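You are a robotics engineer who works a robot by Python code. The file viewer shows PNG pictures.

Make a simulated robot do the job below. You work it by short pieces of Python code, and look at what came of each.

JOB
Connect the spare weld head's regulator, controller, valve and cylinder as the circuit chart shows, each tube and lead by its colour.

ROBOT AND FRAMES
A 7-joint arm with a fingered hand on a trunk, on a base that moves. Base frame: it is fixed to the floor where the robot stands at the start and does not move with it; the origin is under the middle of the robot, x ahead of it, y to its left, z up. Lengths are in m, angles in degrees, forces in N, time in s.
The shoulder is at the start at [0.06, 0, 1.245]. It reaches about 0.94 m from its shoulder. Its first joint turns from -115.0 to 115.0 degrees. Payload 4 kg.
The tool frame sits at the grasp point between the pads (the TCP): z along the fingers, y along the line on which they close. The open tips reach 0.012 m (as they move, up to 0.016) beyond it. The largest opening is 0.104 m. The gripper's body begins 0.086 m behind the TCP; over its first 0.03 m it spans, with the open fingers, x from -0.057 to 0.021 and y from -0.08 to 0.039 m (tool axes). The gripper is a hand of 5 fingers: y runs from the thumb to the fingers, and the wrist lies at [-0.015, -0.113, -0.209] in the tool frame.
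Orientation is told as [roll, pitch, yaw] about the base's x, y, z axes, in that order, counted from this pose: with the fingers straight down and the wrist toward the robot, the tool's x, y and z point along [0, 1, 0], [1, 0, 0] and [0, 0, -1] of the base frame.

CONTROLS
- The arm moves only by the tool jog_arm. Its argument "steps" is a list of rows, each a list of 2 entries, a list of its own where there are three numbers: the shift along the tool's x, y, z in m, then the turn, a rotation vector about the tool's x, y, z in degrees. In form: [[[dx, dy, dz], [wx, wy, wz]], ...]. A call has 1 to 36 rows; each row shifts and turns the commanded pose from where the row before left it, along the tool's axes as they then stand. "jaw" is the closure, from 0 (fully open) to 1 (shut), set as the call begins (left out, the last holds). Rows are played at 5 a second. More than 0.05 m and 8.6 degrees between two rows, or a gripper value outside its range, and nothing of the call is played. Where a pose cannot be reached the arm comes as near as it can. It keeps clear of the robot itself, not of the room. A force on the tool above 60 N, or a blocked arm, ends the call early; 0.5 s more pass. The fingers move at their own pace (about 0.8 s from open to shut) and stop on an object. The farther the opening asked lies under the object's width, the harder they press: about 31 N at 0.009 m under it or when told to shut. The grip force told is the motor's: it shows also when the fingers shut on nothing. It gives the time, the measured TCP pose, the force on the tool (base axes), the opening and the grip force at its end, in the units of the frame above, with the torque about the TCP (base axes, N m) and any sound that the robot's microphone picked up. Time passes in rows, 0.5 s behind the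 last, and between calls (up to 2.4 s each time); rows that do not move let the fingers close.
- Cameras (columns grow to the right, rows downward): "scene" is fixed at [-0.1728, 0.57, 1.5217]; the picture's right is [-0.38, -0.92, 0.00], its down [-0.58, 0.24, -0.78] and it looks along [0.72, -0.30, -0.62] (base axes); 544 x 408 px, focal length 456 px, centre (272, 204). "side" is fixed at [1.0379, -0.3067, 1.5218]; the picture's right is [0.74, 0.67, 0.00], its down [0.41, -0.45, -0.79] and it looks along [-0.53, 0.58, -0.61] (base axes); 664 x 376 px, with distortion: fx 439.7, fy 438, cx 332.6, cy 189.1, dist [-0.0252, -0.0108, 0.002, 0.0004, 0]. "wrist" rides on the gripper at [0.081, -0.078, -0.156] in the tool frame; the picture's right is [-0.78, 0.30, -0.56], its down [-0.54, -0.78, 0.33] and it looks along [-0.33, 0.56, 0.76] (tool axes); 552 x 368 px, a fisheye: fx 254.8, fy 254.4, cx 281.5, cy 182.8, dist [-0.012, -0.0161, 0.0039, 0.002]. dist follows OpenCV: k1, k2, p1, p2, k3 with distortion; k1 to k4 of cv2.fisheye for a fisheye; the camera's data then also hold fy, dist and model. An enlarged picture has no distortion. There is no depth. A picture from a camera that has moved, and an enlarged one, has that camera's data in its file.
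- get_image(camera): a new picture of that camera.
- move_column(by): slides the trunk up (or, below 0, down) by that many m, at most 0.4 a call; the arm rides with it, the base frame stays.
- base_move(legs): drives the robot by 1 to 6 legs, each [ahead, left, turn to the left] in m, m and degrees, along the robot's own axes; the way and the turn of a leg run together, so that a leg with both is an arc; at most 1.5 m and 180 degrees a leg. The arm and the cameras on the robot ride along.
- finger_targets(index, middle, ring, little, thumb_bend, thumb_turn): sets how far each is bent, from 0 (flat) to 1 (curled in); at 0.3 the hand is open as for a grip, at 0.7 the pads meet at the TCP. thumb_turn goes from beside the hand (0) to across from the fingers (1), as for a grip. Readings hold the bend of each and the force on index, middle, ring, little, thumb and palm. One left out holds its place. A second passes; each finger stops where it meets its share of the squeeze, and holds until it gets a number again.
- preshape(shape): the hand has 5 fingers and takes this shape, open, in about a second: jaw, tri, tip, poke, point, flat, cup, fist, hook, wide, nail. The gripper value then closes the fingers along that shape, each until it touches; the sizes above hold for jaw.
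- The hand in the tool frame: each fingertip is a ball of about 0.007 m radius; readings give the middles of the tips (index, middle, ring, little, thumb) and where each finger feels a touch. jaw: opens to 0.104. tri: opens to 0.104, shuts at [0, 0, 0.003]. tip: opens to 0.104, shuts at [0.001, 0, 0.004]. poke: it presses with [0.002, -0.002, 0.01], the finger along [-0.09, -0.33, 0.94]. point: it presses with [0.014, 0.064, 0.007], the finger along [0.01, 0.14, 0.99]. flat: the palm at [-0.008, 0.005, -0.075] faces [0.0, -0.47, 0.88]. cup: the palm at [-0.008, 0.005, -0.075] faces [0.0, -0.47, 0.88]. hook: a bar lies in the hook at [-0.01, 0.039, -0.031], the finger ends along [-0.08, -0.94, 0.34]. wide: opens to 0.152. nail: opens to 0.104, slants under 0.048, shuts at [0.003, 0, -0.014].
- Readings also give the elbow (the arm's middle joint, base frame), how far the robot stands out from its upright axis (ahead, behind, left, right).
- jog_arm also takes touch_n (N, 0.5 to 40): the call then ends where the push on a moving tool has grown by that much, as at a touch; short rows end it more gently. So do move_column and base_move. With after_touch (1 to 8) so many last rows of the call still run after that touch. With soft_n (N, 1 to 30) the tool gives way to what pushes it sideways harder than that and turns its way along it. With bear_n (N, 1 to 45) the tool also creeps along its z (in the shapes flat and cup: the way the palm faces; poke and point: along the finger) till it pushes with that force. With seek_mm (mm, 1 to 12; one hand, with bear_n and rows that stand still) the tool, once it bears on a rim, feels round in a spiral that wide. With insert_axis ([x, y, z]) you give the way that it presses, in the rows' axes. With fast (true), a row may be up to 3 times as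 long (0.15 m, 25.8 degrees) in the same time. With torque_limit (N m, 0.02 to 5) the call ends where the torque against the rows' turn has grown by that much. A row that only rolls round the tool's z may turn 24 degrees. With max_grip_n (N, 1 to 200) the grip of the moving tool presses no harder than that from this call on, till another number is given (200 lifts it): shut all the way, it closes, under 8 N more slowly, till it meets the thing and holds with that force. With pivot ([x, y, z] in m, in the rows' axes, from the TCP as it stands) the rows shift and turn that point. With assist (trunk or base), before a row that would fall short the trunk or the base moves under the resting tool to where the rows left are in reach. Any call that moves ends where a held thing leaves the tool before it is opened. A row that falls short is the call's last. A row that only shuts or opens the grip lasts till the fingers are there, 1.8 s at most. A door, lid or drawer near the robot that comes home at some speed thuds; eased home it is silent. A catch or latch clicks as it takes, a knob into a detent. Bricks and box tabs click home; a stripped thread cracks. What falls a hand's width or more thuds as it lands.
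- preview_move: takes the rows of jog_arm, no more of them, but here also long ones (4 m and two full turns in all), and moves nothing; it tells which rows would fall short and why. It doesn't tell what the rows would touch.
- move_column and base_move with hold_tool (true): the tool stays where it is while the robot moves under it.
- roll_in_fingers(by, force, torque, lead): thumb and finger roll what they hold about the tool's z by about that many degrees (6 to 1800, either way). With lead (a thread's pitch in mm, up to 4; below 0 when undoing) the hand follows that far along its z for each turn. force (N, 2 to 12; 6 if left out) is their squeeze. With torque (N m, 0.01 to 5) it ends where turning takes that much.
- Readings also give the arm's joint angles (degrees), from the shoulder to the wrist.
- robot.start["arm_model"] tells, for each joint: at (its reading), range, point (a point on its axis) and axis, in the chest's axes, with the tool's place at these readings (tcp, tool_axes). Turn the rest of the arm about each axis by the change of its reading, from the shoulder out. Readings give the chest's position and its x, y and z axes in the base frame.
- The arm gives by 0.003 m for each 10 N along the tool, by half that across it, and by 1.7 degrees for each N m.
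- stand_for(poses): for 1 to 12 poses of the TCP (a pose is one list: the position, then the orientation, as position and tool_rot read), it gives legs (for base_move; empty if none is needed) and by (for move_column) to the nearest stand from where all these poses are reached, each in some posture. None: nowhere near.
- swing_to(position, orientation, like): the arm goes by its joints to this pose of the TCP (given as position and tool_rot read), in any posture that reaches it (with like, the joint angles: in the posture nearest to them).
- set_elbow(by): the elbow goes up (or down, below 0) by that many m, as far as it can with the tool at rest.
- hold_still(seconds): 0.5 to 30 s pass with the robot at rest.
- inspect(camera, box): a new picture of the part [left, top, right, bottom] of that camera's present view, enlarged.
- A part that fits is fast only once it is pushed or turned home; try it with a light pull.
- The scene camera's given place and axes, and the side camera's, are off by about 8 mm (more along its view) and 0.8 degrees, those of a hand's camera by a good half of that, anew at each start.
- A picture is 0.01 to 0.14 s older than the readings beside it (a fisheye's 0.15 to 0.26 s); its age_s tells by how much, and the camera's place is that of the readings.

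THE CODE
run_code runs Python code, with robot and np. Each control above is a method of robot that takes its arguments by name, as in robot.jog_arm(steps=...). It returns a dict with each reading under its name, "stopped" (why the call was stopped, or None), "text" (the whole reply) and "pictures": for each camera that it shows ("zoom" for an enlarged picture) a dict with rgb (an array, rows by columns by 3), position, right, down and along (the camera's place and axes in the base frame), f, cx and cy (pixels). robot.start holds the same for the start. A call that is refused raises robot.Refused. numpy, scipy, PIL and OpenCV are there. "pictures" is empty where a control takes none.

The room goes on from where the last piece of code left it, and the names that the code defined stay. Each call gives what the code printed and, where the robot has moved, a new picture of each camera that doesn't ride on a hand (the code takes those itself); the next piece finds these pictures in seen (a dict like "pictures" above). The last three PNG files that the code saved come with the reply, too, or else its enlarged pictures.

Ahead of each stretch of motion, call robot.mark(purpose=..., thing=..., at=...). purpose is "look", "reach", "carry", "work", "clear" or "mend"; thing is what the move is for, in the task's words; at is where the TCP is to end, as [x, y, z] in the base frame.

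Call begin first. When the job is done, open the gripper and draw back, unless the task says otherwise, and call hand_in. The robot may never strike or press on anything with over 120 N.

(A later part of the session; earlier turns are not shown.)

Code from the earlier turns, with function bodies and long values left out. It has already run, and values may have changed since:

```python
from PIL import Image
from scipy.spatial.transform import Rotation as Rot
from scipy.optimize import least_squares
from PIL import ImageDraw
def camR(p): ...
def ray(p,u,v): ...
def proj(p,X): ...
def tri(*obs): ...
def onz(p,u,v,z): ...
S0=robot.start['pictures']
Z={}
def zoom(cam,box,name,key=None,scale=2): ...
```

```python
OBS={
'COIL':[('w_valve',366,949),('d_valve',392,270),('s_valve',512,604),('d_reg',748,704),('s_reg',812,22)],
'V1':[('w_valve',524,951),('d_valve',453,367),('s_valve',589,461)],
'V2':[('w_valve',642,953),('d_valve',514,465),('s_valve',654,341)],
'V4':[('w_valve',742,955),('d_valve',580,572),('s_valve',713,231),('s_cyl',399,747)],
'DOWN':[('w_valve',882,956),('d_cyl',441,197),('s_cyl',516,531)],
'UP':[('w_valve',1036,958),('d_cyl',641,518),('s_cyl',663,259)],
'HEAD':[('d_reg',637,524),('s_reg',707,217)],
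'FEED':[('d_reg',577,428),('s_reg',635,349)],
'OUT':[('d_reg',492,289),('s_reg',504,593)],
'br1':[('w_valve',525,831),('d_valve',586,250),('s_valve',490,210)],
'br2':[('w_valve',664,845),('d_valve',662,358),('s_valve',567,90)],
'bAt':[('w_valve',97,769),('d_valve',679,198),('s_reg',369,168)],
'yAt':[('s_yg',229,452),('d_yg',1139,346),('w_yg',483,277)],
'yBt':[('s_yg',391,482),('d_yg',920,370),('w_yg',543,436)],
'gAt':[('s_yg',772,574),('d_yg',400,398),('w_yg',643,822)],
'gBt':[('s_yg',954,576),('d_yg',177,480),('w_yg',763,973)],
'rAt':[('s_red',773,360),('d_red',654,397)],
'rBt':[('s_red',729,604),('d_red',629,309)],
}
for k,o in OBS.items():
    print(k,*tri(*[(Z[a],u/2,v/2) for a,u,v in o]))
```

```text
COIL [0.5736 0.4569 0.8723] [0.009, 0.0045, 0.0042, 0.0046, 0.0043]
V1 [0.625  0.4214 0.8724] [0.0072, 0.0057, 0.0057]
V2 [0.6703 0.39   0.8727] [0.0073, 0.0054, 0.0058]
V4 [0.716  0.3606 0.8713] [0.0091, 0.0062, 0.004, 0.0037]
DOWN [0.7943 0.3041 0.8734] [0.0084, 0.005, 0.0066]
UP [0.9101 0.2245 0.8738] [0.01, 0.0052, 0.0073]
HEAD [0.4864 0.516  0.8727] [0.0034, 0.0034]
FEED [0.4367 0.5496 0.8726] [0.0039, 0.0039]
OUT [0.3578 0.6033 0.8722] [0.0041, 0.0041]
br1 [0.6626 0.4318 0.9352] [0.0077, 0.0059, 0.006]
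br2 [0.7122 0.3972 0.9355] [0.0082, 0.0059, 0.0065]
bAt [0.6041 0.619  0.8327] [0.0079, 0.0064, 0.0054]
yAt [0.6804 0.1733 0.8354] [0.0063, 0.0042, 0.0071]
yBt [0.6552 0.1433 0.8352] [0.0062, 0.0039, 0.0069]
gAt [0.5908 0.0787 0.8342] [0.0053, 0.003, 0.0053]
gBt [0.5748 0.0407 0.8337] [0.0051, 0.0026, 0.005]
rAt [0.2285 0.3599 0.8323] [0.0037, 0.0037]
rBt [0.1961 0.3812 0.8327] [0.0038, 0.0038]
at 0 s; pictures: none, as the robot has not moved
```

```python
CAL={'s':np.zeros(6),'d':np.zeros(6),'w':np.zeros(6)}
def corr(p,c):
    if isinstance(c,str): c=CAL[c]
    R=camR(p); q={k:v for k,v in p.items()}
    R2=R@Rot.from_rotvec(c[3:]).as_matrix()
    q['position']=np.array(p['position'])+R@c[:3]
    q['right'],q['down'],q['along']=R2.T
    return q
def C(key): return corr(Z[key],key[0])
PORTS=['OUT','FEED','HEAD','COIL','V1','V2','V4','DOWN','UP']
KNOWN=[]  # (key,u,v,X,sigma_m)
def BA(verbose=True):
    global PT
    names=list(OBS); X0=np.array([tri(*[(C(a),u/2,v/2) for a,u,v in OBS[k]])[0] for k in names])
    def res(x):
        cal={'s':x[:6],'d':x[6:12],'w':x[12:18]}; X=x[18:].reshape(-1,3); r=[]
        cams={}
        for i,k in enumerate(names):
            for a,u,v in OBS[k]:
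                if a not in cams: cams[a]=corr(Z[a],cal[a[0]])
                e=proj(cams[a],X[i])-np.array([u,v])/2
                r+=list(e/0.8)
        for a,u,v,Xk,s in KNOWN:
            if a not in cams: cams[a]=corr(Z[a],cal[a[0]])
            o,d=ray(cams[a],u/2,v/2); w=Xk-o; r+=list((w-d*(w@d))/s)
        for c,s in (('s',1),('d',1),('w',.55)):
            r+=list(cal[c][:3]/(np.array([.005,.005,.008])*s))+list(cal[c][3:]/(np.radians(.55)*s))
        zs=np.array([X[names.index(k),2] for k in PORTS]); r+=list((zs-zs.mean())/0.0003)
        return np.array(r)
    s=least_squares(res,np.r_[CAL['s'],CAL['d'],CAL['w'],X0.ravel()],x_scale=0.01)
    x=s.x; CAL['s'],CAL['d'],CAL['w']=x[:6],x[6:12],x[12:18]
    PT={k:x[18:].reshape(-1,3)[i] for i,k in enumerate(names)}
    if verbose:
        print('cost',s.cost,len(s.fun))
        for c in CAL: print(c,CAL[c][:3]*1000,np.degrees(CAL[c][3:]))
        for k in names: print(k,PT[k],[tuple(np.round(proj(C(a),PT[k])*2-[u,v],1).tolist()) for a,u,v in OBS[k]])
BA()
P=np.array([PT[k] for k in PORTS]); tdir=np.linalg.svd(P[:,:2]-P[:,:2].mean(0))[2][0]; tdir=np.r_[tdir*np.sign(tdir[0]),0]; ndir=np.array([-tdir[1],tdir[0],0])
print(np.degrees(np.arctan2(tdir[1],tdir[0])))
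def tn(X): X=np.array(X); return np.array([X@tdir,X@ndir,X[2]])
for k in PT: print(k,tn(PT[k]))
zoom('side',[130,20,240,160],'z1','d_hand0')
zoom('scene',[390,0,490,90],'z2','s_hand0')
```

```text
cost 11.686463197766658 131
s [ 2.1426 -1.879   3.6344] [0.318  0.2929 0.2807]
d [-1.787   6.0013 -2.2249] [0.5346 0.187  0.6942]
w [-1.3589 -0.8526 -5.2772] [ 0.2456 -0.1011 -0.2684]
COIL [0.574  0.4521 0.88  ] [(0.2, 0.9), (0.3, -1.1), (-0.1, -0.9), (0.3, -0.3), (0.5, 0.8)]
V1 [0.6234 0.418  0.8801] [(-0.1, 0.6), (0.1, -0.2), (-0.1, -0.3)]
V2 [0.6686 0.3866 0.8801] [(0.6, -0.1), (-0.2, -0.1), (-0.3, 0.1)]
V4 [0.714  0.3553 0.8801] [(0.5, -1.0), (0.0, -0.2), (0.5, -0.3), (-0.2, 0.5)]
DOWN [0.7925 0.3008 0.8801] [(0.7, -0.3), (0.3, -0.2), (0.2, 0.6)]
UP [0.908  0.2211 0.8801] [(0.2, -0.7), (-0.1, 0.3), (-0.0, 0.5)]
HEAD [0.4911 0.5095 0.8801] [(0.1, -0.2), (0.1, -0.1)]
FEED [0.4418 0.5436 0.8801] [(0.5, -0.1), (0.5, 0.4)]
OUT [0.3632 0.5979 0.8801] [(-0.3, 0.5), (-0.3, -0.0)]
br1 [0.6613 0.4284 0.942 ] [(-0.0, -1.0), (-0.7, 0.7), (-0.3, -0.1)]
br2 [0.7106 0.3939 0.9419] [(-0.4, -0.6), (-0.8, 0.9), (-0.4, -0.5)]
bAt [0.6033 0.6139 0.8412] [(0.8, -0.4), (-0.2, -0.8), (-0.1, 0.5)]
yAt [0.6781 0.1714 0.8428] [(0.7, -1.3), (0.7, 0.5), (-1.3, 0.9)]
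yBt [0.6529 0.1417 0.8428] [(1.1, -1.3), (-0.1, 1.1), (-1.9, -0.4)]
gAt [0.5885 0.0779 0.8418] [(-0.6, 0.8), (-0.3, -0.5), (0.9, -0.2)]
gBt [0.5725 0.0401 0.8412] [(-1.0, 1.0), (-0.1, -0.7), (1.4, 0.3)]
rAt [0.2309 0.3579 0.8425] [(0.0, 0.0), (0.0, -0.0)]
rBt [0.1988 0.3795 0.8432] [(0.0, 0.0), (0.1, -0.0)]
-34.6792344456211
COIL [0.2148 0.6984 0.88  ]
V1 [0.2748 0.6984 0.8801]
V2 [0.3299 0.6984 0.8801]
V4 [0.385  0.6984 0.8801]
DOWN [0.4805 0.6983 0.8801]
UP [0.6209 0.6984 0.8801]
HEAD [0.114  0.6984 0.8801]
FEED [0.054  0.6984 0.8801]
OUT [-0.0415  0.6983  0.8801]
br1 [0.3001 0.7286 0.942 ]
br2 [0.3602 0.7283 0.9419]
bAt [0.1468 0.8481 0.8412]
yAt [0.4601 0.5267 0.8428]
yBt [0.4563 0.488  0.8428]
gAt [0.4397 0.3989 0.8418]
gBt [0.448  0.3588 0.8412]
rAt [-0.0137  0.4257  0.8425]
rBt [-0.0524  0.4252  0.8432]
at 0 s; pictures: z1.png, z2.png
```

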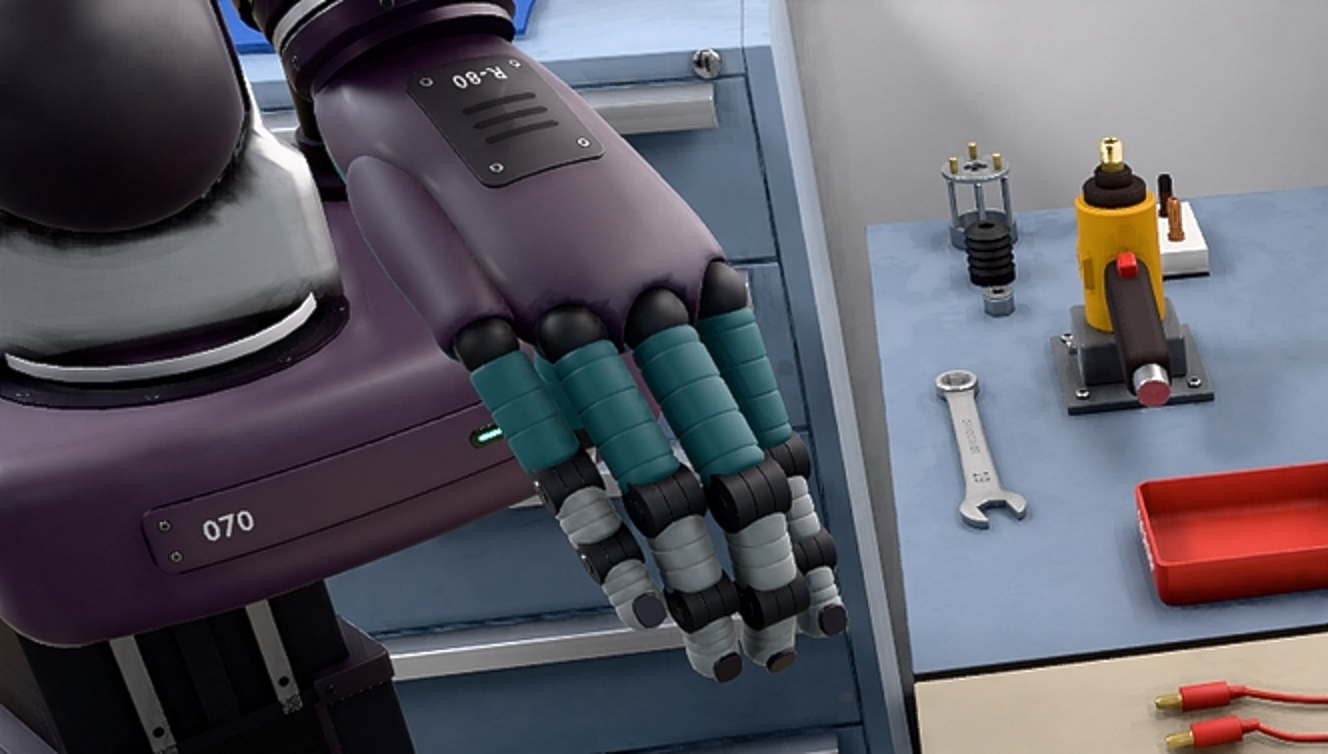

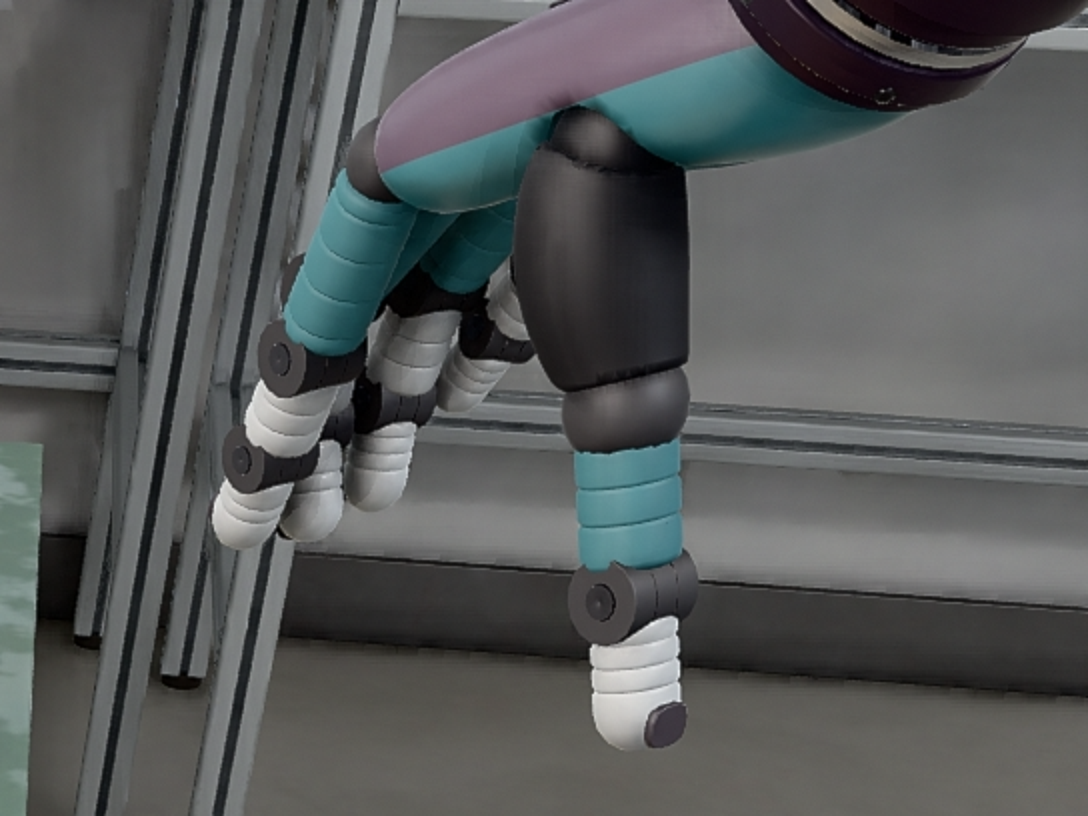

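```python
R0=np.array([[0,1,0],[1,0,0],[0,0,-1.]]).T
def rpy2R(r): return Rot.from_euler('xyz',r,degrees=True).as_matrix()@R0
def R2rpy(R): return Rot.from_matrix(R@R0.T).as_euler('xyz',degrees=True)
st=robot.start
Rs=rpy2R(st['tool_rot']); ps=np.array(st['position'])
print('cam in tool',Rs.T@(S0['wrist']['position']-ps), Rs.T@camR(S0['wrist']))
tipsW=ps+np.array(st['fingertips'])@Rs.T
for key,nm in (('d_hand0','z1'),('s_hand0','z2')):
    im=Image.fromarray(Z[key]['rgb']); im=im.resize((im.width*2,im.height*2),Image.BICUBIC); d=ImageDraw.Draw(im)
    c=C(key)
    for X in tipsW:
        u,v=proj(c,X)*2; rr=0.007*c['f']*2/((X-c['position'])@c['along']); d.ellipse([u-rr,v-rr,u+rr,v+rr],outline='red'); print(key,u,v,rr)
    im.save(nm+'.png')
def T(*o): return tn(tri(*[(C(a),u/2,v/2) for a,u,v in o])[0])
def OZ(a,u,v,z): return tn(onz(C(a),u/2,v/2,z))
zp=0.842
print('red A: body rear, front, tip, relief',OZ('s_red',494,306,zp),OZ('s_red',676,341,zp),OZ('s_red',775,360,zp),OZ('s_red',424,292,zp))
print('red A width',OZ('s_red',683,292,zp),OZ('s_red',668,390,zp),'pin',OZ('s_red',740,328,zp),OZ('s_red',732,380,zp))
print('valve top corners',T(('s_valve',727,66),('d_valve',637,539)),T(('s_valve',543,45),('d_valve',812,508)))
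print('valve bottom',T(('s_valve',751,293),('d_valve',601,733)),T(('s_valve',490,798),('d_valve',358,318)))
print('coil top',T(('s_valve',484,366),('d_valve',452,166)),T(('s_valve',336,345),('d_valve',568,152)),T(('s_valve',256,460),('d_valve',522,81)))
print('ctrl top',T(('s_reg',716,50),('d_reg',685,443)),T(('s_reg',554,28),('d_reg',861,418)),T(('s_reg',389,283),('d_reg',728,236)),T(('s_reg',568,312),('d_reg',563,257)))
print('reg top',T(('s_reg',526,415),('d_reg',528,238)),T(('s_reg',418,604),('d_reg',473,147)),'knob',T(('s_reg',355,420),('d_reg',586,100)))
print('cyl top',T(('s_cyl',677,92),('d_cyl',709,498)),T(('s_cyl',472,70),('d_cyl',889,460)))
sc=corr(S0['scene'],'s'); sd=corr(S0['side'],'d')
print('chart corners',tn(tri((sc,33,153),(sd,433,37))[0]),tn(tri((sc,176,34),(sd,591,136))[0]),tn(tri((sc,184,108),(sd,547,249))[0]),tn(tri((sc,72,251),(sd,423,108))[0]))
print('table',[tn(onz(sd,u,v,0.835)) for u,v in ((232,147),(254,374),(404,125),(598,355))])
```

```text
cam in tool [ 0.0824 -0.0783 -0.1575] [[-0.7751 -0.5348 -0.3363]
 [ 0.2946 -0.7769  0.5565]
 [-0.5589  0.3323  0.7597]]
d_hand0 824.1442298006912 608.3628085945359 25.438035664453828
d_hand0 775.3180265070921 635.9437495114239 25.796724557381747
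d_hand0 721.7707767533424 649.9262843812828 26.349567919611303
d_hand0 648.508017802367 604.5581882831839 27.1959687861169
d_hand0 571.9438355669676 483.68388964042066 23.316401254286426
s_hand0 229.42550179394425 499.70706577188525 32.59388438835867
s_hand0 291.12723039793764 495.4160758259361 32.3771413952595
s_hand0 355.76433109649156 464.59385607525087 32.23843954410712
s_hand0 442.2018733490911 370.22328085918207 32.58138618696318
s_hand0 618.4010403954326 688.172899856592 35.986601692448964
red A: body rear, front, tip, relief [-0.0129  0.4659  0.842 ] [-0.0132  0.4397  0.842 ] [-0.0134  0.4255  0.842 ] [-0.0127  0.4761  0.842 ]
red A width [-0.0052  0.4401  0.842 ] [-0.0211  0.4393  0.842 ] pin [-0.0093  0.4312  0.842 ] [-0.0177  0.4309  0.842 ]
valve top corners [0.4142 0.6998 0.9188] [0.4141 0.7574 0.9189]
valve bottom [0.4139 0.6993 0.8359] [0.1861 0.6992 0.8367]
coil top [0.2379 0.7068 0.939 ] [0.2395 0.7485 0.9385] [0.192  0.7506 0.938 ]
ctrl top [0.1441 0.7001 0.9283] [0.1434 0.7576 0.9282] [0.0249 0.7575 0.9283] [0.025  0.6997 0.9283]
reg top [-0.0075  0.6992  0.9187] [-0.0749  0.6999  0.9187] knob [-0.0417  0.7287  0.9494]
cyl top [0.6443 0.6989 0.9193] [0.6446 0.7573 0.9194]
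chart corners [0.0275 0.8305 1.1641] [0.5749 0.8287 1.178 ] [0.5853 0.8287 0.9668] [0.0269 0.827  0.9673]
table [array([-0.1173,  0.2992,  0.835 ]), array([0.6196, 0.2948, 0.835 ]), array([-0.118 ,  0.8393,  0.835 ]), array([0.7278, 0.8734, 0.835 ])]
at 0 s; pictures: z1.png, z2.png
```

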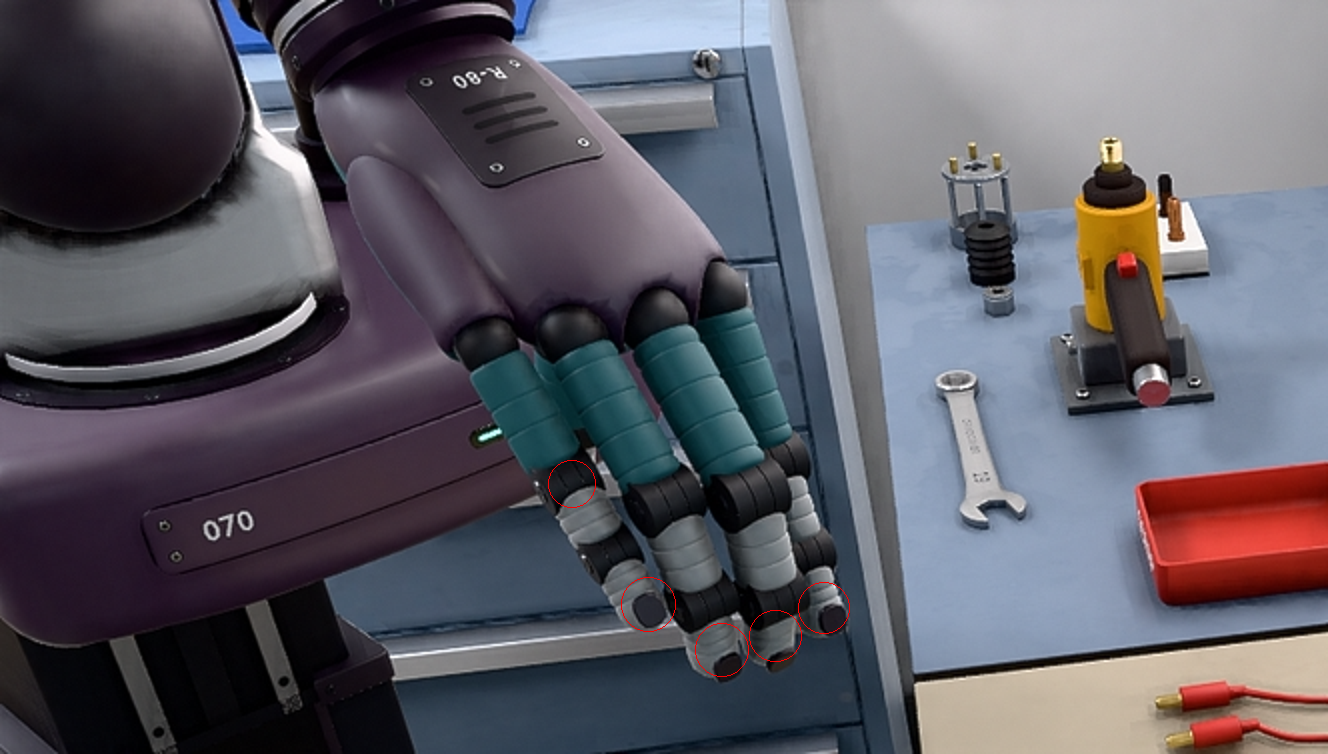

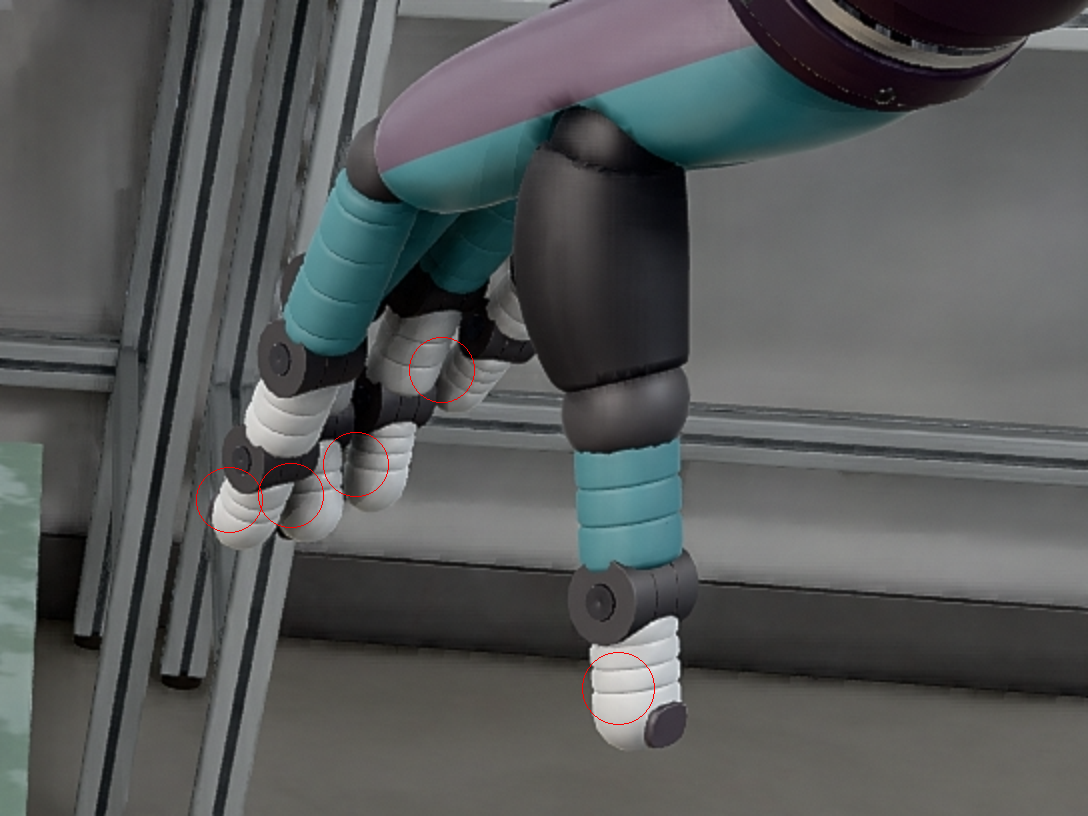

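```python
for (u,v),X in zip([(243,518),(311,511),(377,479),(461,386),(634,707)],tipsW): KNOWN.append(('s_hand0',u,v,X,0.0012))
for (u,v),X in zip([(821,610),(769,644),(715,654),(638,602)],tipsW): KNOWN.append(('d_hand0',u,v,X,0.0012))
BA(False)
for c in CAL: print(c,CAL[c][:3]*1000,np.degrees(CAL[c][3:]))
def frame():
    global tdir,ndir,TN
    P=np.array([PT[k] for k in PORTS]); tdir=np.linalg.svd(P[:,:2]-P[:,:2].mean(0))[2][0]; tdir=np.r_[tdir*np.sign(tdir[0]),0]; ndir=np.array([-tdir[1],tdir[0],0])
    TN=np.array([tdir,ndir,[0,0,1.]]).T
    print('t heading',np.degrees(np.arctan2(tdir[1],tdir[0])))
frame()
def W(x): return TN@np.array(x,float)
for k in PT: print(k,tn(PT[k]))
ZT=PT['V1'][2]-0.045
zp=ZT+0.008; zc=ZT+0.003
print('blue B tip',OZ('w_valve',108,828,zp),'front',OZ('w_valve',158,832,zp),'A tip',OZ('w_valve',95,769,zp),OZ('w_valve',143,775,zp))
print('blue A',OZ('s_reg',369,168,zp),OZ('s_reg',391,141,zp),OZ('s_reg',426,98,zp),OZ('s_reg',438,82,zp))
print('blue tube',[OZ('d_valve',u,v,zc) for u,v in ((704,300),(712,365),(770,445),(860,530),(935,620),(962,700))])
print([OZ('w_valve',u,v,zc) for u,v in ((772,885),(783,900))], [OZ('s_valve',u,v,zc) for u,v in ((440,205),(340,270),(280,360),(230,500),(150,600))])
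sc=corr(S0['scene'],'s'); sd=corr(S0['side'],'d')
def trace(p,pts):
    Q=np.array([tn(onz(p,u,v,zc)) for u,v in pts]); print(Q[:,:2].round(3).tolist(),'len',np.linalg.norm(np.diff(Q,axis=0),axis=1).sum())
trace(sc,[(280,198),(268,206),(252,228),(241,250),(239,264),(246,273),(258,273),(269,260),(274,245),(275,225),(281,210),(295,201)])
trace(sc,[(267,349),(240,339),(210,328),(190,324),(176,328),(172,339),(178,349),(200,355),(235,358),(250,362),(260,370)])
trace(sc,[(334,187),(338,182),(336,172),(332,160),(334,155),(341,153),(349,157),(352,168),(350,185)])
zoom('wrist',[15,60,60,100],'z1','w_blue')
zoom('wrist',[0,100,100,200],'z2')
```

```text
s [ 0.1699 -5.6524  5.2645] [0.2858 0.2811 0.1449]
d [-0.1299  4.6133 -1.6918] [0.5434 0.2268 0.5087]
w [-0.51   -3.0313 -5.2054] [ 0.4649 -0.1396 -0.3358]
t heading -34.58547468796271
COIL [0.2167 0.6999 0.8828]
V1 [0.2766 0.6999 0.8829]
V2 [0.3315 0.6999 0.8829]
V4 [0.3864 0.6999 0.8829]
DOWN [0.4818 0.6998 0.8829]
UP [0.6217 0.6999 0.8829]
HEAD [0.1162 0.6999 0.8829]
FEED [0.0564 0.6999 0.8829]
OUT [-0.0389  0.6998  0.8829]
br1 [0.3016 0.7299 0.9447]
br2 [0.3616 0.7296 0.9446]
bAt [0.1487 0.8492 0.8442]
yAt [0.4618 0.5286 0.8458]
yBt [0.4581 0.4899 0.8457]
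gAt [0.4416 0.401  0.8447]
gBt [0.45   0.361  0.8441]
rAt [-0.0106  0.4279  0.845 ]
rBt [-0.0492  0.4273  0.8457]
blue B tip [0.1444 0.8075 0.8459] front [0.1588 0.8074 0.8459] A tip [0.1482 0.8467 0.8459] [0.162  0.8462 0.8459]
blue A [0.1474 0.8477 0.8459] [0.1619 0.8466 0.8459] [0.1858 0.8447 0.8459] [0.1949 0.8443 0.8459]
blue tube [array([0.2104, 0.832 , 0.8409]), array([0.2485, 0.8173, 0.8409]), array([0.2966, 0.8171, 0.8409]), array([0.3466, 0.8264, 0.8409]), array([0.3943, 0.829 , 0.8409]), array([0.4309, 0.8187, 0.8409])]
[array([0.4391, 0.8075, 0.8409]), array([0.4417, 0.7924, 0.8409])] [array([0.4373, 0.8105, 0.8409]), array([0.398 , 0.8281, 0.8409]), array([0.3512, 0.8281, 0.8409]), array([0.2866, 0.8159, 0.8409]), array([0.2415, 0.8199, 0.8409])]
[[0.418, 0.536], [0.381, 0.558], [0.295, 0.576], [0.22, 0.582], [0.179, 0.576], [0.158, 0.555], [0.163, 0.531], [0.204, 0.517], [0.25, 0.516], [0.316, 0.527], [0.372, 0.524], [0.413, 0.498]] len 0.5629905000822408
[[-0.007, 0.475], [0.003, 0.526], [0.015, 0.585], [0.015, 0.623], [0.002, 0.645], [-0.021, 0.643], [-0.038, 0.625], [-0.042, 0.584], [-0.035, 0.525], [-0.037, 0.498], [-0.048, 0.478]] len 0.3737274648868764
[[0.491, 0.41], [0.515, 0.402], [0.56, 0.412], [0.616, 0.428], [0.643, 0.426], [0.658, 0.407], [0.642, 0.384], [0.588, 0.372], [0.508, 0.371]] len 0.34396366560401986
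at 0 s; pictures: z1.png, z2.png
```

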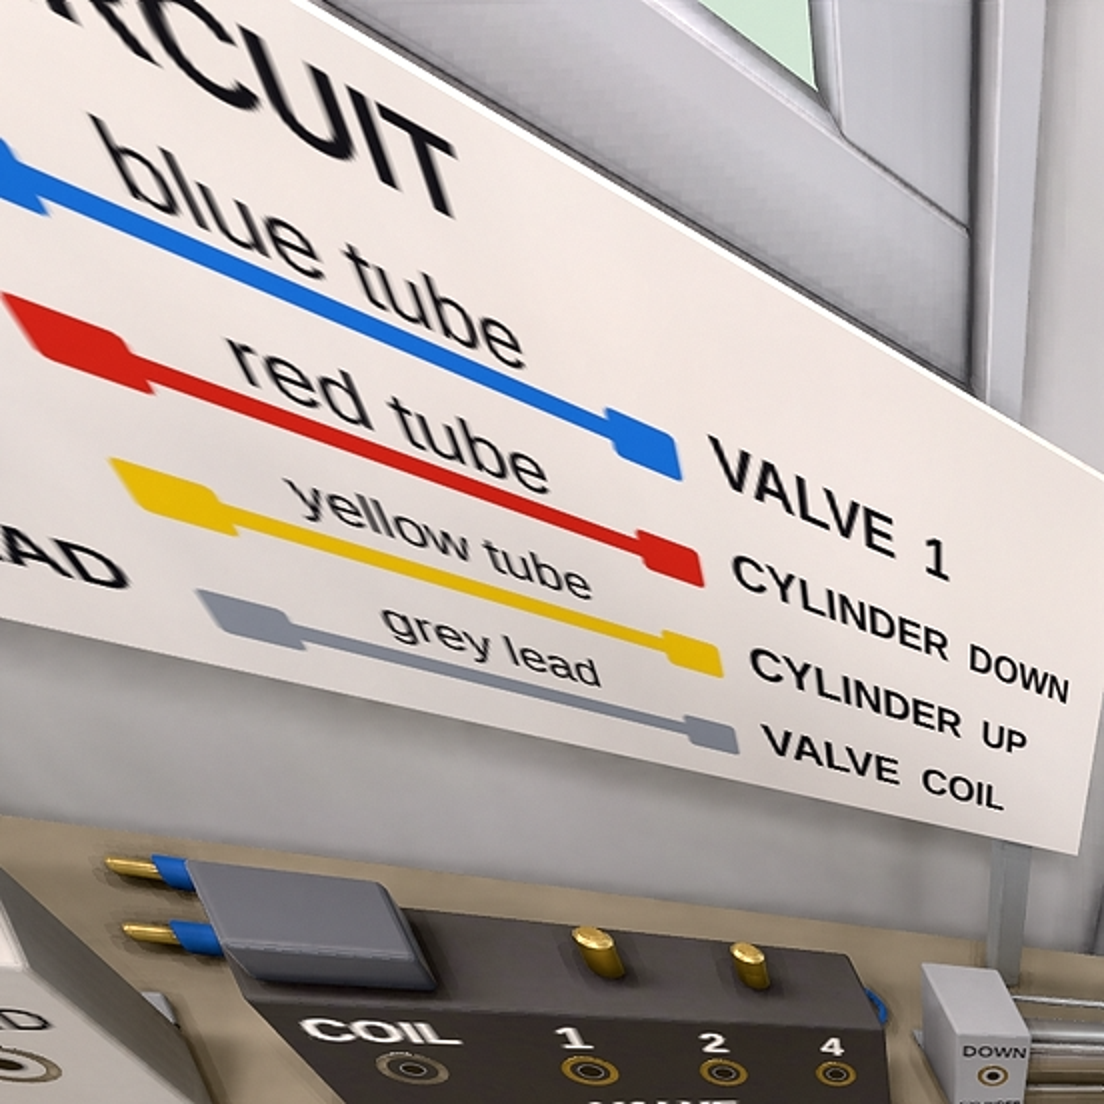

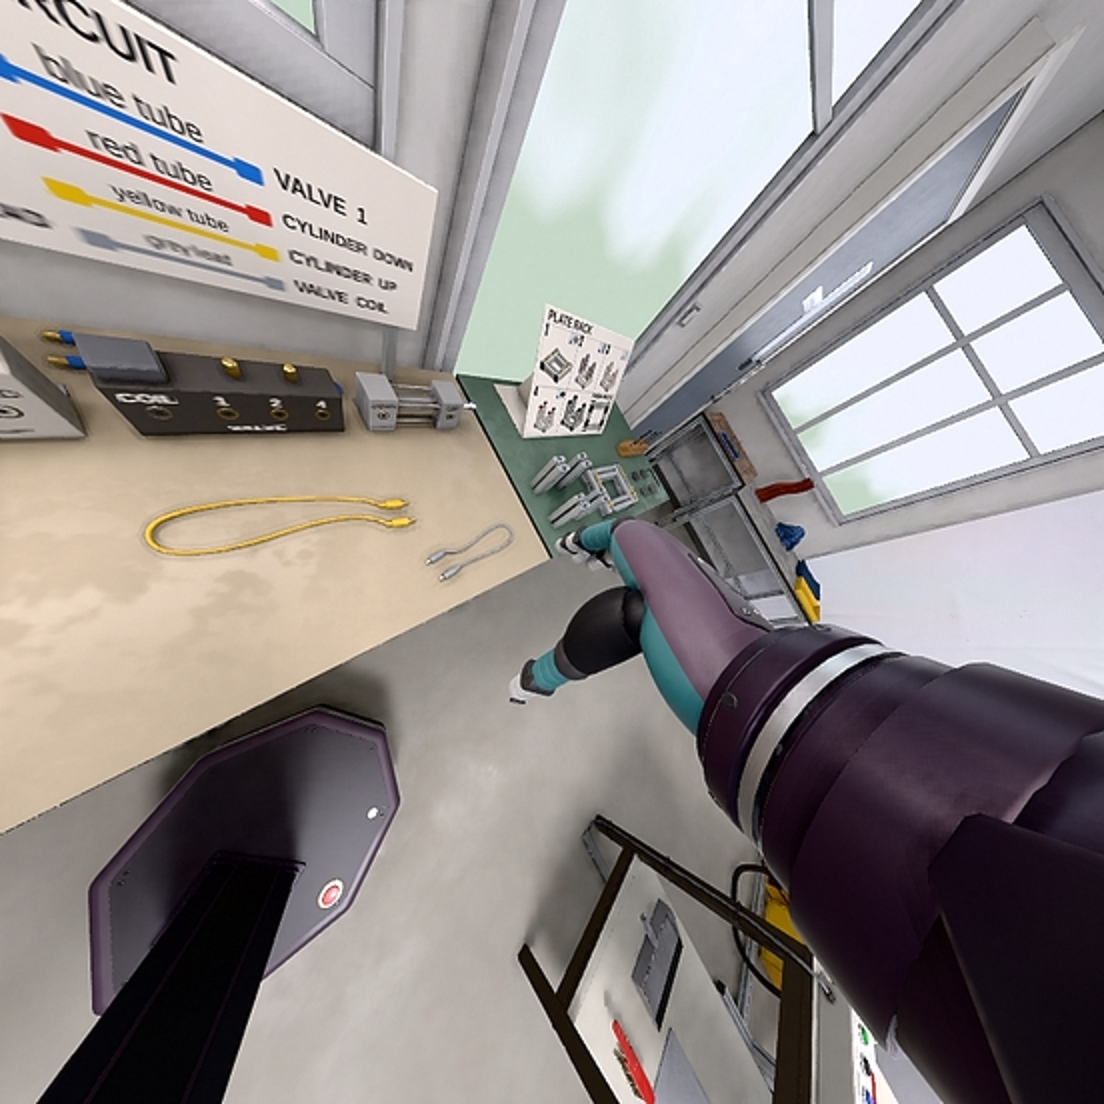

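```python
AM=robot.start['arm_model']
q0=np.array(AM['at']); LIM=np.array(AM['range']); AX=np.array(AM['axis'],float); AX/=np.linalg.norm(AX,axis=1)[:,None]; PP=np.array(AM['point'])
TCP0=np.array(AM['tcp']); RT0=np.array(AM['tool_axes'],float).T; U_,S_,V_=np.linalg.svd(RT0); RT0=U_@V_
def rod(a,th):
    K=np.array([[0,-a[2],a[1]],[a[2],0,-a[0]],[-a[1],a[0],0]]); return np.eye(3)+np.sin(th)*K+(1-np.cos(th))*K@K
def fk(q,full=False):
    R=np.eye(3);p=np.zeros(3);ax=[];pt=[]
    for i in range(7):
        ax.append(R@AX[i]);pt.append(R@PP[i]+p)
        Ri=rod(AX[i],np.radians(q[i]-q0[i])); p=p+R@(PP[i]-Ri@PP[i]); R=R@Ri
    if full: return R@TCP0+p,R@RT0,np.array(ax),np.array(pt)
    return R@TCP0+p,R@RT0
def ik(p,R,q,iters=80,ns=0.15):
    q=np.array(q,float)
    mid=np.array([0,50,0,80,0,0,0.]); span=np.array([112,100,80,150,164,115,172.])
    for it in range(iters):
        pc,Rc,ax,pt=fk(q,True)
        e=np.r_[p-pc,0.3*Rot.from_matrix(R@Rc.T).as_rotvec()]
        J=np.r_[np.cross(ax,pc-pt).T,0.3*ax.T]
        Ji=J.T@np.linalg.inv(J@J.T+1e-4*np.eye(6))
        dq=Ji@e
        if it<iters-8:
            g=-((q-mid)/span)**3*ns; dq+=(np.eye(7)-Ji@J)@g
        m=np.abs(dq).max()
        if m>0.3: dq*=0.3/m
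        q=np.clip(q+np.degrees(dq),LIM[:,0],LIM[:,1])
    return q,np.linalg.norm(e)
def Rt(psi,tilt=0,roll=0):
    # tool orientation in table frame: plug axis heading psi; tilt leans the hand back from the pin; roll about the plug axis
    a=np.radians(psi); x=np.array([np.cos(a),np.sin(a),0]); z=np.array([0,0,-1.]); y=np.cross(z,x)
    return np.array([x,y,z]).T@rod(np.array([1.,0,0]),np.radians(roll))@rod(np.array([0,1.,0]),np.radians(tilt))
def inchest(p,R,b):
    a=np.radians(b[2]); Rb=np.array([[np.cos(a),-np.sin(a),0],[np.sin(a),np.cos(a),0],[0,0,1]])
    return Rb.T@(np.array(p)-[b[0],b[1],b[3]]),Rb.T@R
print(Rt(90,20))
TASK={'yA':([0.43,0.53,.845],0),'yB':([0.43,0.49,.845],0),'V2':([0.33,.68,.883],90),'UP':([0.62,.68,.883],90),'rA':([-0.01,.46,.845],270),'DOWN':([0.48,.68,.883],90),
'gA':([0.47,.41,.845],190),'HEAD':([0.116,.68,.883],90),'bB':([0.175,.807,.845],180),'OUT':([-0.04,.68,.883],90)}
for b in ([0,0,34.6,1.245],[0.25,0,60,1.245],[0.3,0,90,1.245],[0.15,0.0,90,1.15],[0.05,0,90,1.245]):
    print(b)
    for k,(p,psi) in TASK.items():
        pc,Rc=inchest(p,Rt(psi,15),b)
        best=None
        for s in ([0,40,0,80,0,20,0],[0,40,0,80,0,20,120],[0,40,0,80,0,20,-120]):
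            q,e=ik(pc,Rc,s)
            if best is None or e<best[1]-1e-4: best=(q,e)
        print('  ',k,best[0].round(0),round(best[1],3))
```

```text
[[ 0.      1.      0.    ]
 [ 0.9397 -0.      0.342 ]
 [ 0.342   0.     -0.9397]]
[0, 0, 34.6, 1.245]
   yA [ -29.  109.   17.    2.  -46.  103. -172.] 0.143
   yB [-36.  97. -41.  27.  14.  87. 155.] 0.0
   V2 [-57.  85. -40.  54.   6.  29.  93.] 0.0
   UP [-10. 114. -34.   2.   2.  64.  72.] 0.254
   rA [-22.  83.  41.  80. -13.  49. -91.] 0.0
   DOWN [-34.  92. -32.  27.  -2.  36.  83.] 0.0
   gA [ 23.  86.  36.  58.   4.  47. -81.] 0.0
   HEAD [-80.  83. -40.  61.   1.  38. 113.] 0.0
   bB [-42. 114.  24.   2.   8.  52. -27.] 0.076
   OUT [-89.  84. -34.  50.  -7.  54. 127.] 0.0
[0.25, 0, 60, 1.245]
   yA [-42.  92. -47.  51.  32.  85. 164.] 0.0
   yB [-47.  90. -49.  64.  35.  79. 159.] 0.0
   V2 [-61.  84. -46.  66.  10.  37. 109.] 0.0
   UP [-26.  85. -41.  53.  11.  27.  84.] 0.0
   rA [-24.  83.  42.  77.  -6.  34. -76.] 0.0
   DOWN [-45.  84. -46.  65.  14.  28.  94.] 0.0
   gA [ 54.  80.  42. 104. -21.   8. -56.] 0.0
   HEAD [-71.  87. -39.  45.   2.  61. 128.] 0.0
   bB [-29.  93.  17.  31.  -0.  20.  -2.] 0.0
   OUT [-64. 112. -22.   2. -17. 104. 133.] 0.224
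[0.3, 0, 90, 1.245]
   yA [-15.  91. -48.  55.  34.  85. 164.] 0.0
   yB [-20.  89. -50.  67.  37.  79. 159.] 0.0
   V2 [-34.  84. -49.  67.  15.  38. 108.] 0.0
   UP [  0.  85. -44.  58.  15.  25.  83.] 0.0
   rA [  3.  83.  41.  77.  -4.  33. -75.] 0.0
   DOWN [-19.  84. -48.  68.  18.  28.  93.] 0.0
   gA [ 84.  80.  42. 108. -26.   5. -51.] 0.0
   HEAD [-44.  89. -43.  44.   6.  63. 128.] 0.0
   bB [-1. 91. 12. 35.  5. 17. -2.] 0.0
   OUT [ -41.  107.   16.    2.  -54.   93. -172.] 0.244
[0.15, 0.0, 90, 1.15]
   yA [  1.  82. -48.  52.  22.  87. 153.] 0.0
   yB [ -4.  80. -51.  64.  24.  81. 149.] 0.0
   V2 [-19.  71. -47.  74.  10.  32.  92.] 0.0
   UP [ 22.  80. -33.  39.   5.  35.  71.] 0.0
   rA [ 24.  67.  42.  93.  -2.  42. -83.] 0.0
   DOWN [  1.  72. -41.  63.  10.  29.  79.] 0.0
   gA [ 79.  61.  28.  91.  26.  35. -91.] 0.0
   HEAD [-40.  73. -47.  69.   7.  48. 112.] 0.0
   bB [ 15.  79.  19.  44.   9.  25. -19.] 0.0
   OUT [-46.  78. -43.  50.   3.  66. 124.] 0.0
[0.05, 0, 90, 1.245]
   yA [ 23. 100. -38.  17.  10.  92. 157.] 0.0
   yB [ 15.  94. -45.  40.  19.  81. 151.] 0.0
   V2 [ -6.  84. -45.  62.  16.  25.  85.] 0.0
   UP [ 41. 114.  -6.   2. -18.  57.  64.] 0.16
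   rA [ 35.  81.  41.  86. -14.  45. -91.] 0.0
   DOWN [ 17.  89. -37.  40.   8.  29.  78.] 0.0
   gA [ 77.  82.  25.  62.  20.  47. -91.] 0.0
   HEAD [-31.  84. -49.  69.  16.  35. 104.] 0.0
   bB [ 20. 100.  21.  16.  12.  36. -32.] 0.0
   OUT [-42.  86. -47.  58.  11.  50. 120.] 0.0
at 0 s; pictures: none, as the robot has not moved
```

```python
LAST=dict(robot.start)
def upd(r,show=True):
    global LAST
    LAST=r
    if show: status()
    return r
def pose(r=None):
    r=r or LAST
    return np.array(r['position']),rpy2R(r['tool_rot'])
def status(r=None):
    r=r or LAST; p,R=pose(r); Rl=TN.T@R
    print('t=%.1f'%r['time'],'stopped',r['stopped'],'| tcp(t,n,z)',tn(p),'xhead %.1f'%np.degrees(np.arctan2(Rl[1,0],Rl[0,0])),'zaxis',Rl[:,2].round(3),'| F(tn)',tn(r['wrist_force']).round(1),'gap',r['finger_gap'],'grip',r['finger_force'],'ff',r['finger forces'],'| q',r['joint angles'],'chest z',r['chest position'][2], {k:r[k] for k in r if 'sound' in k or 'heard' in k})
tgt=W([0.15,0.005,0])[:2]-np.array(LAST['robot x, y, heading'][:2]); th=np.radians(25.4)
M=np.array([[np.sin(th),-(1-np.cos(th))],[1-np.cos(th),np.sin(th)]])/th
al=np.linalg.solve(M,tgt); print(al)
robot.mark(purpose='reach',thing='yellow tube',at=W([0.43,0.53,0.85]).round(3).tolist())
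r=upd(robot.base_move(legs=[[float(al[0]),float(al[1]),25.4]]))
print(r['robot x, y, heading'],tn(r['chest position']))
r=upd(robot.move_column(by=-0.09))
r=upd(robot.preshape(shape='tip'))
print(r['text'])
```

```text
[ 0.1034 -0.1078]
t=1.8 stopped None | tcp(t,n,z) [0.4032 0.4086 1.2037] xhead 150.0 zaxis [-0.    -0.004 -1.   ] | F(tn) [0.3 0.2 0. ] gap 0.1035 grip 0.1 ff [0.0, 0.0, 0.0, 0.1, 0.0, 0.0] | q [15.7, 1.3, 9.3, 119.9, 9.7, 22.3, -14.3] chest z 1.2442 {}
[0.1247, -0.0762, 25.2] [0.146  0.0035 1.2442]
t=3.6 stopped None | tcp(t,n,z) [0.4043 0.4084 1.1144] xhead 150.0 zaxis [-0.    -0.004 -1.   ] | F(tn) [ 0.2 -0.2  0. ] gap 0.1035 grip 0.1 ff [0.0, 0.0, 0.1, 0.0, 0.0, 0.0] | q [15.0, 1.4, 8.5, 119.8, 9.9, 22.3, -14.5] chest z 1.1547 {}
t=4.5 stopped None | tcp(t,n,z) [0.4042 0.4083 1.1141] xhead 150.0 zaxis [-0.    -0.004 -1.   ] | F(tn) [ 0.1 -0.9 -0.1] gap 0.0986 grip 0.1 ff [0.0, 0.1, 0.1, 0.0, 0.0, 0.0] | q [15.0, 1.4, 8.5, 119.9, 9.8, 22.2, -14.4] chest z 1.1547 {}
time: 4.5
position: [0.5645, 0.1067, 1.1141]
tool_rot: [-0.1, 0.2, 25.4]
wrist_force: [-0.4, -0.8, -0.1]
wrist_torque: [-0.02, -0.01, 0.0]
finger_gap: 0.0986
finger_force: 0.1
shape: tip
bend: [0.31, 0.9, 0.93, 0.92, 0.33, 0.97]
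finger forces: [0.0, 0.1, 0.1, 0.0, 0.0, 0.0]
fingertips: [[-0.0004, 0.0582, 0.003], [-0.0098, -0.003, -0.042], [-0.0243, -0.0068, -0.0514], [-0.0357, -0.0092, -0.0559], [-0.0004, -0.0589, 0.0019]]
joint angles: [15.0, 1.4, 8.5, 119.9, 9.8, 22.2, -14.4]
elbow: [0.1847, -0.0518, 1.5054]
trunk travel left (down, up): [-0.735, 0.255]
robot x, y, heading: [0.1248, -0.0763, 25.2]
stands out: [0.547, 0.276, 0.276, 0.276]
chest position: [0.1242, -0.0815, 1.1547]
chest axes: [[0.9031, 0.4294, -0.0007], [-0.4294, 0.9031, -0.0006], [0.0004, 0.0008, 1.0]]
at 4 s; pictures: scene, side
```

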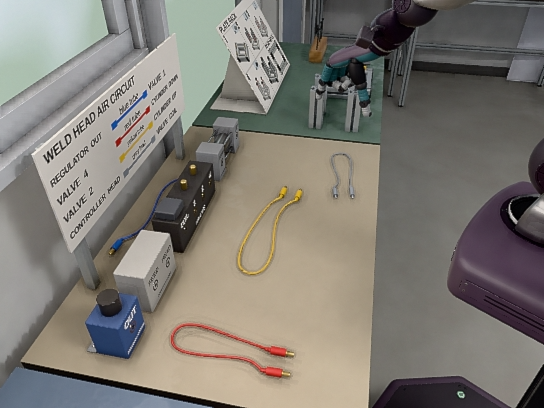

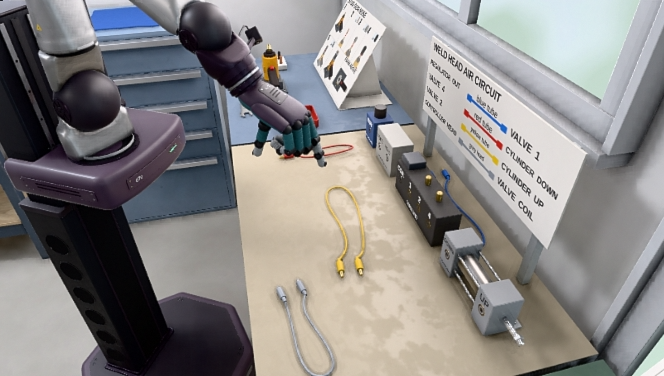

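```python
ST={}
def zoom(cam,box,name,key=None,scale=2):
    r=robot.inspect(camera=cam,box=[int(round(b)) for b in box])
    p=r['pictures']['zoom']
    if name:
        im=Image.fromarray(p['rgb'])
        if scale!=1: im=im.resize((im.width*scale,im.height*scale),Image.BICUBIC)
        im.save(name+'.png')
    if key: Z[key]=p; ST[key]=LAST
    return p
zoom('side',[225,85,345,175],'z1','d_hand1')
zoom('scene',[300,20,410,115],'z2','s_hand1')
r=robot.get_image(camera='wrist'); Z['w_full1']=r['pictures']['wrist']; ST['w_full1']=LAST
Image.fromarray(Z['w_full1']['rgb']).resize((1104,736),Image.BICUBIC).save('z3.png')
p,R=pose(); print('cam in tool',R.T@(Z['w_full1']['position']-p), R.T@camR(Z['w_full1']))
for key in ('d_hand1','s_hand1'): print(proj(C(key),p+np.array(LAST['fingertips'])@R.T)*2)
```

```text
cam in tool [ 0.082  -0.077  -0.1564] [[-0.7764 -0.5345 -0.334 ]
 [ 0.2951 -0.7765  0.5568]
 [-0.5569  0.3337  0.7606]]
[[969.4968 650.8954]
 [653.3165 435.6633]
 [603.4115 427.1026]
 [566.721  433.9114]
 [434.1246 557.9904]]
[[236.4932 649.5811]
 [486.2067 529.6528]
 [540.0115 475.9713]
 [578.6517 445.2942]
 [647.6944 791.9051]]
at 4 s; pictures: z1.png, z2.png, z3.png
```

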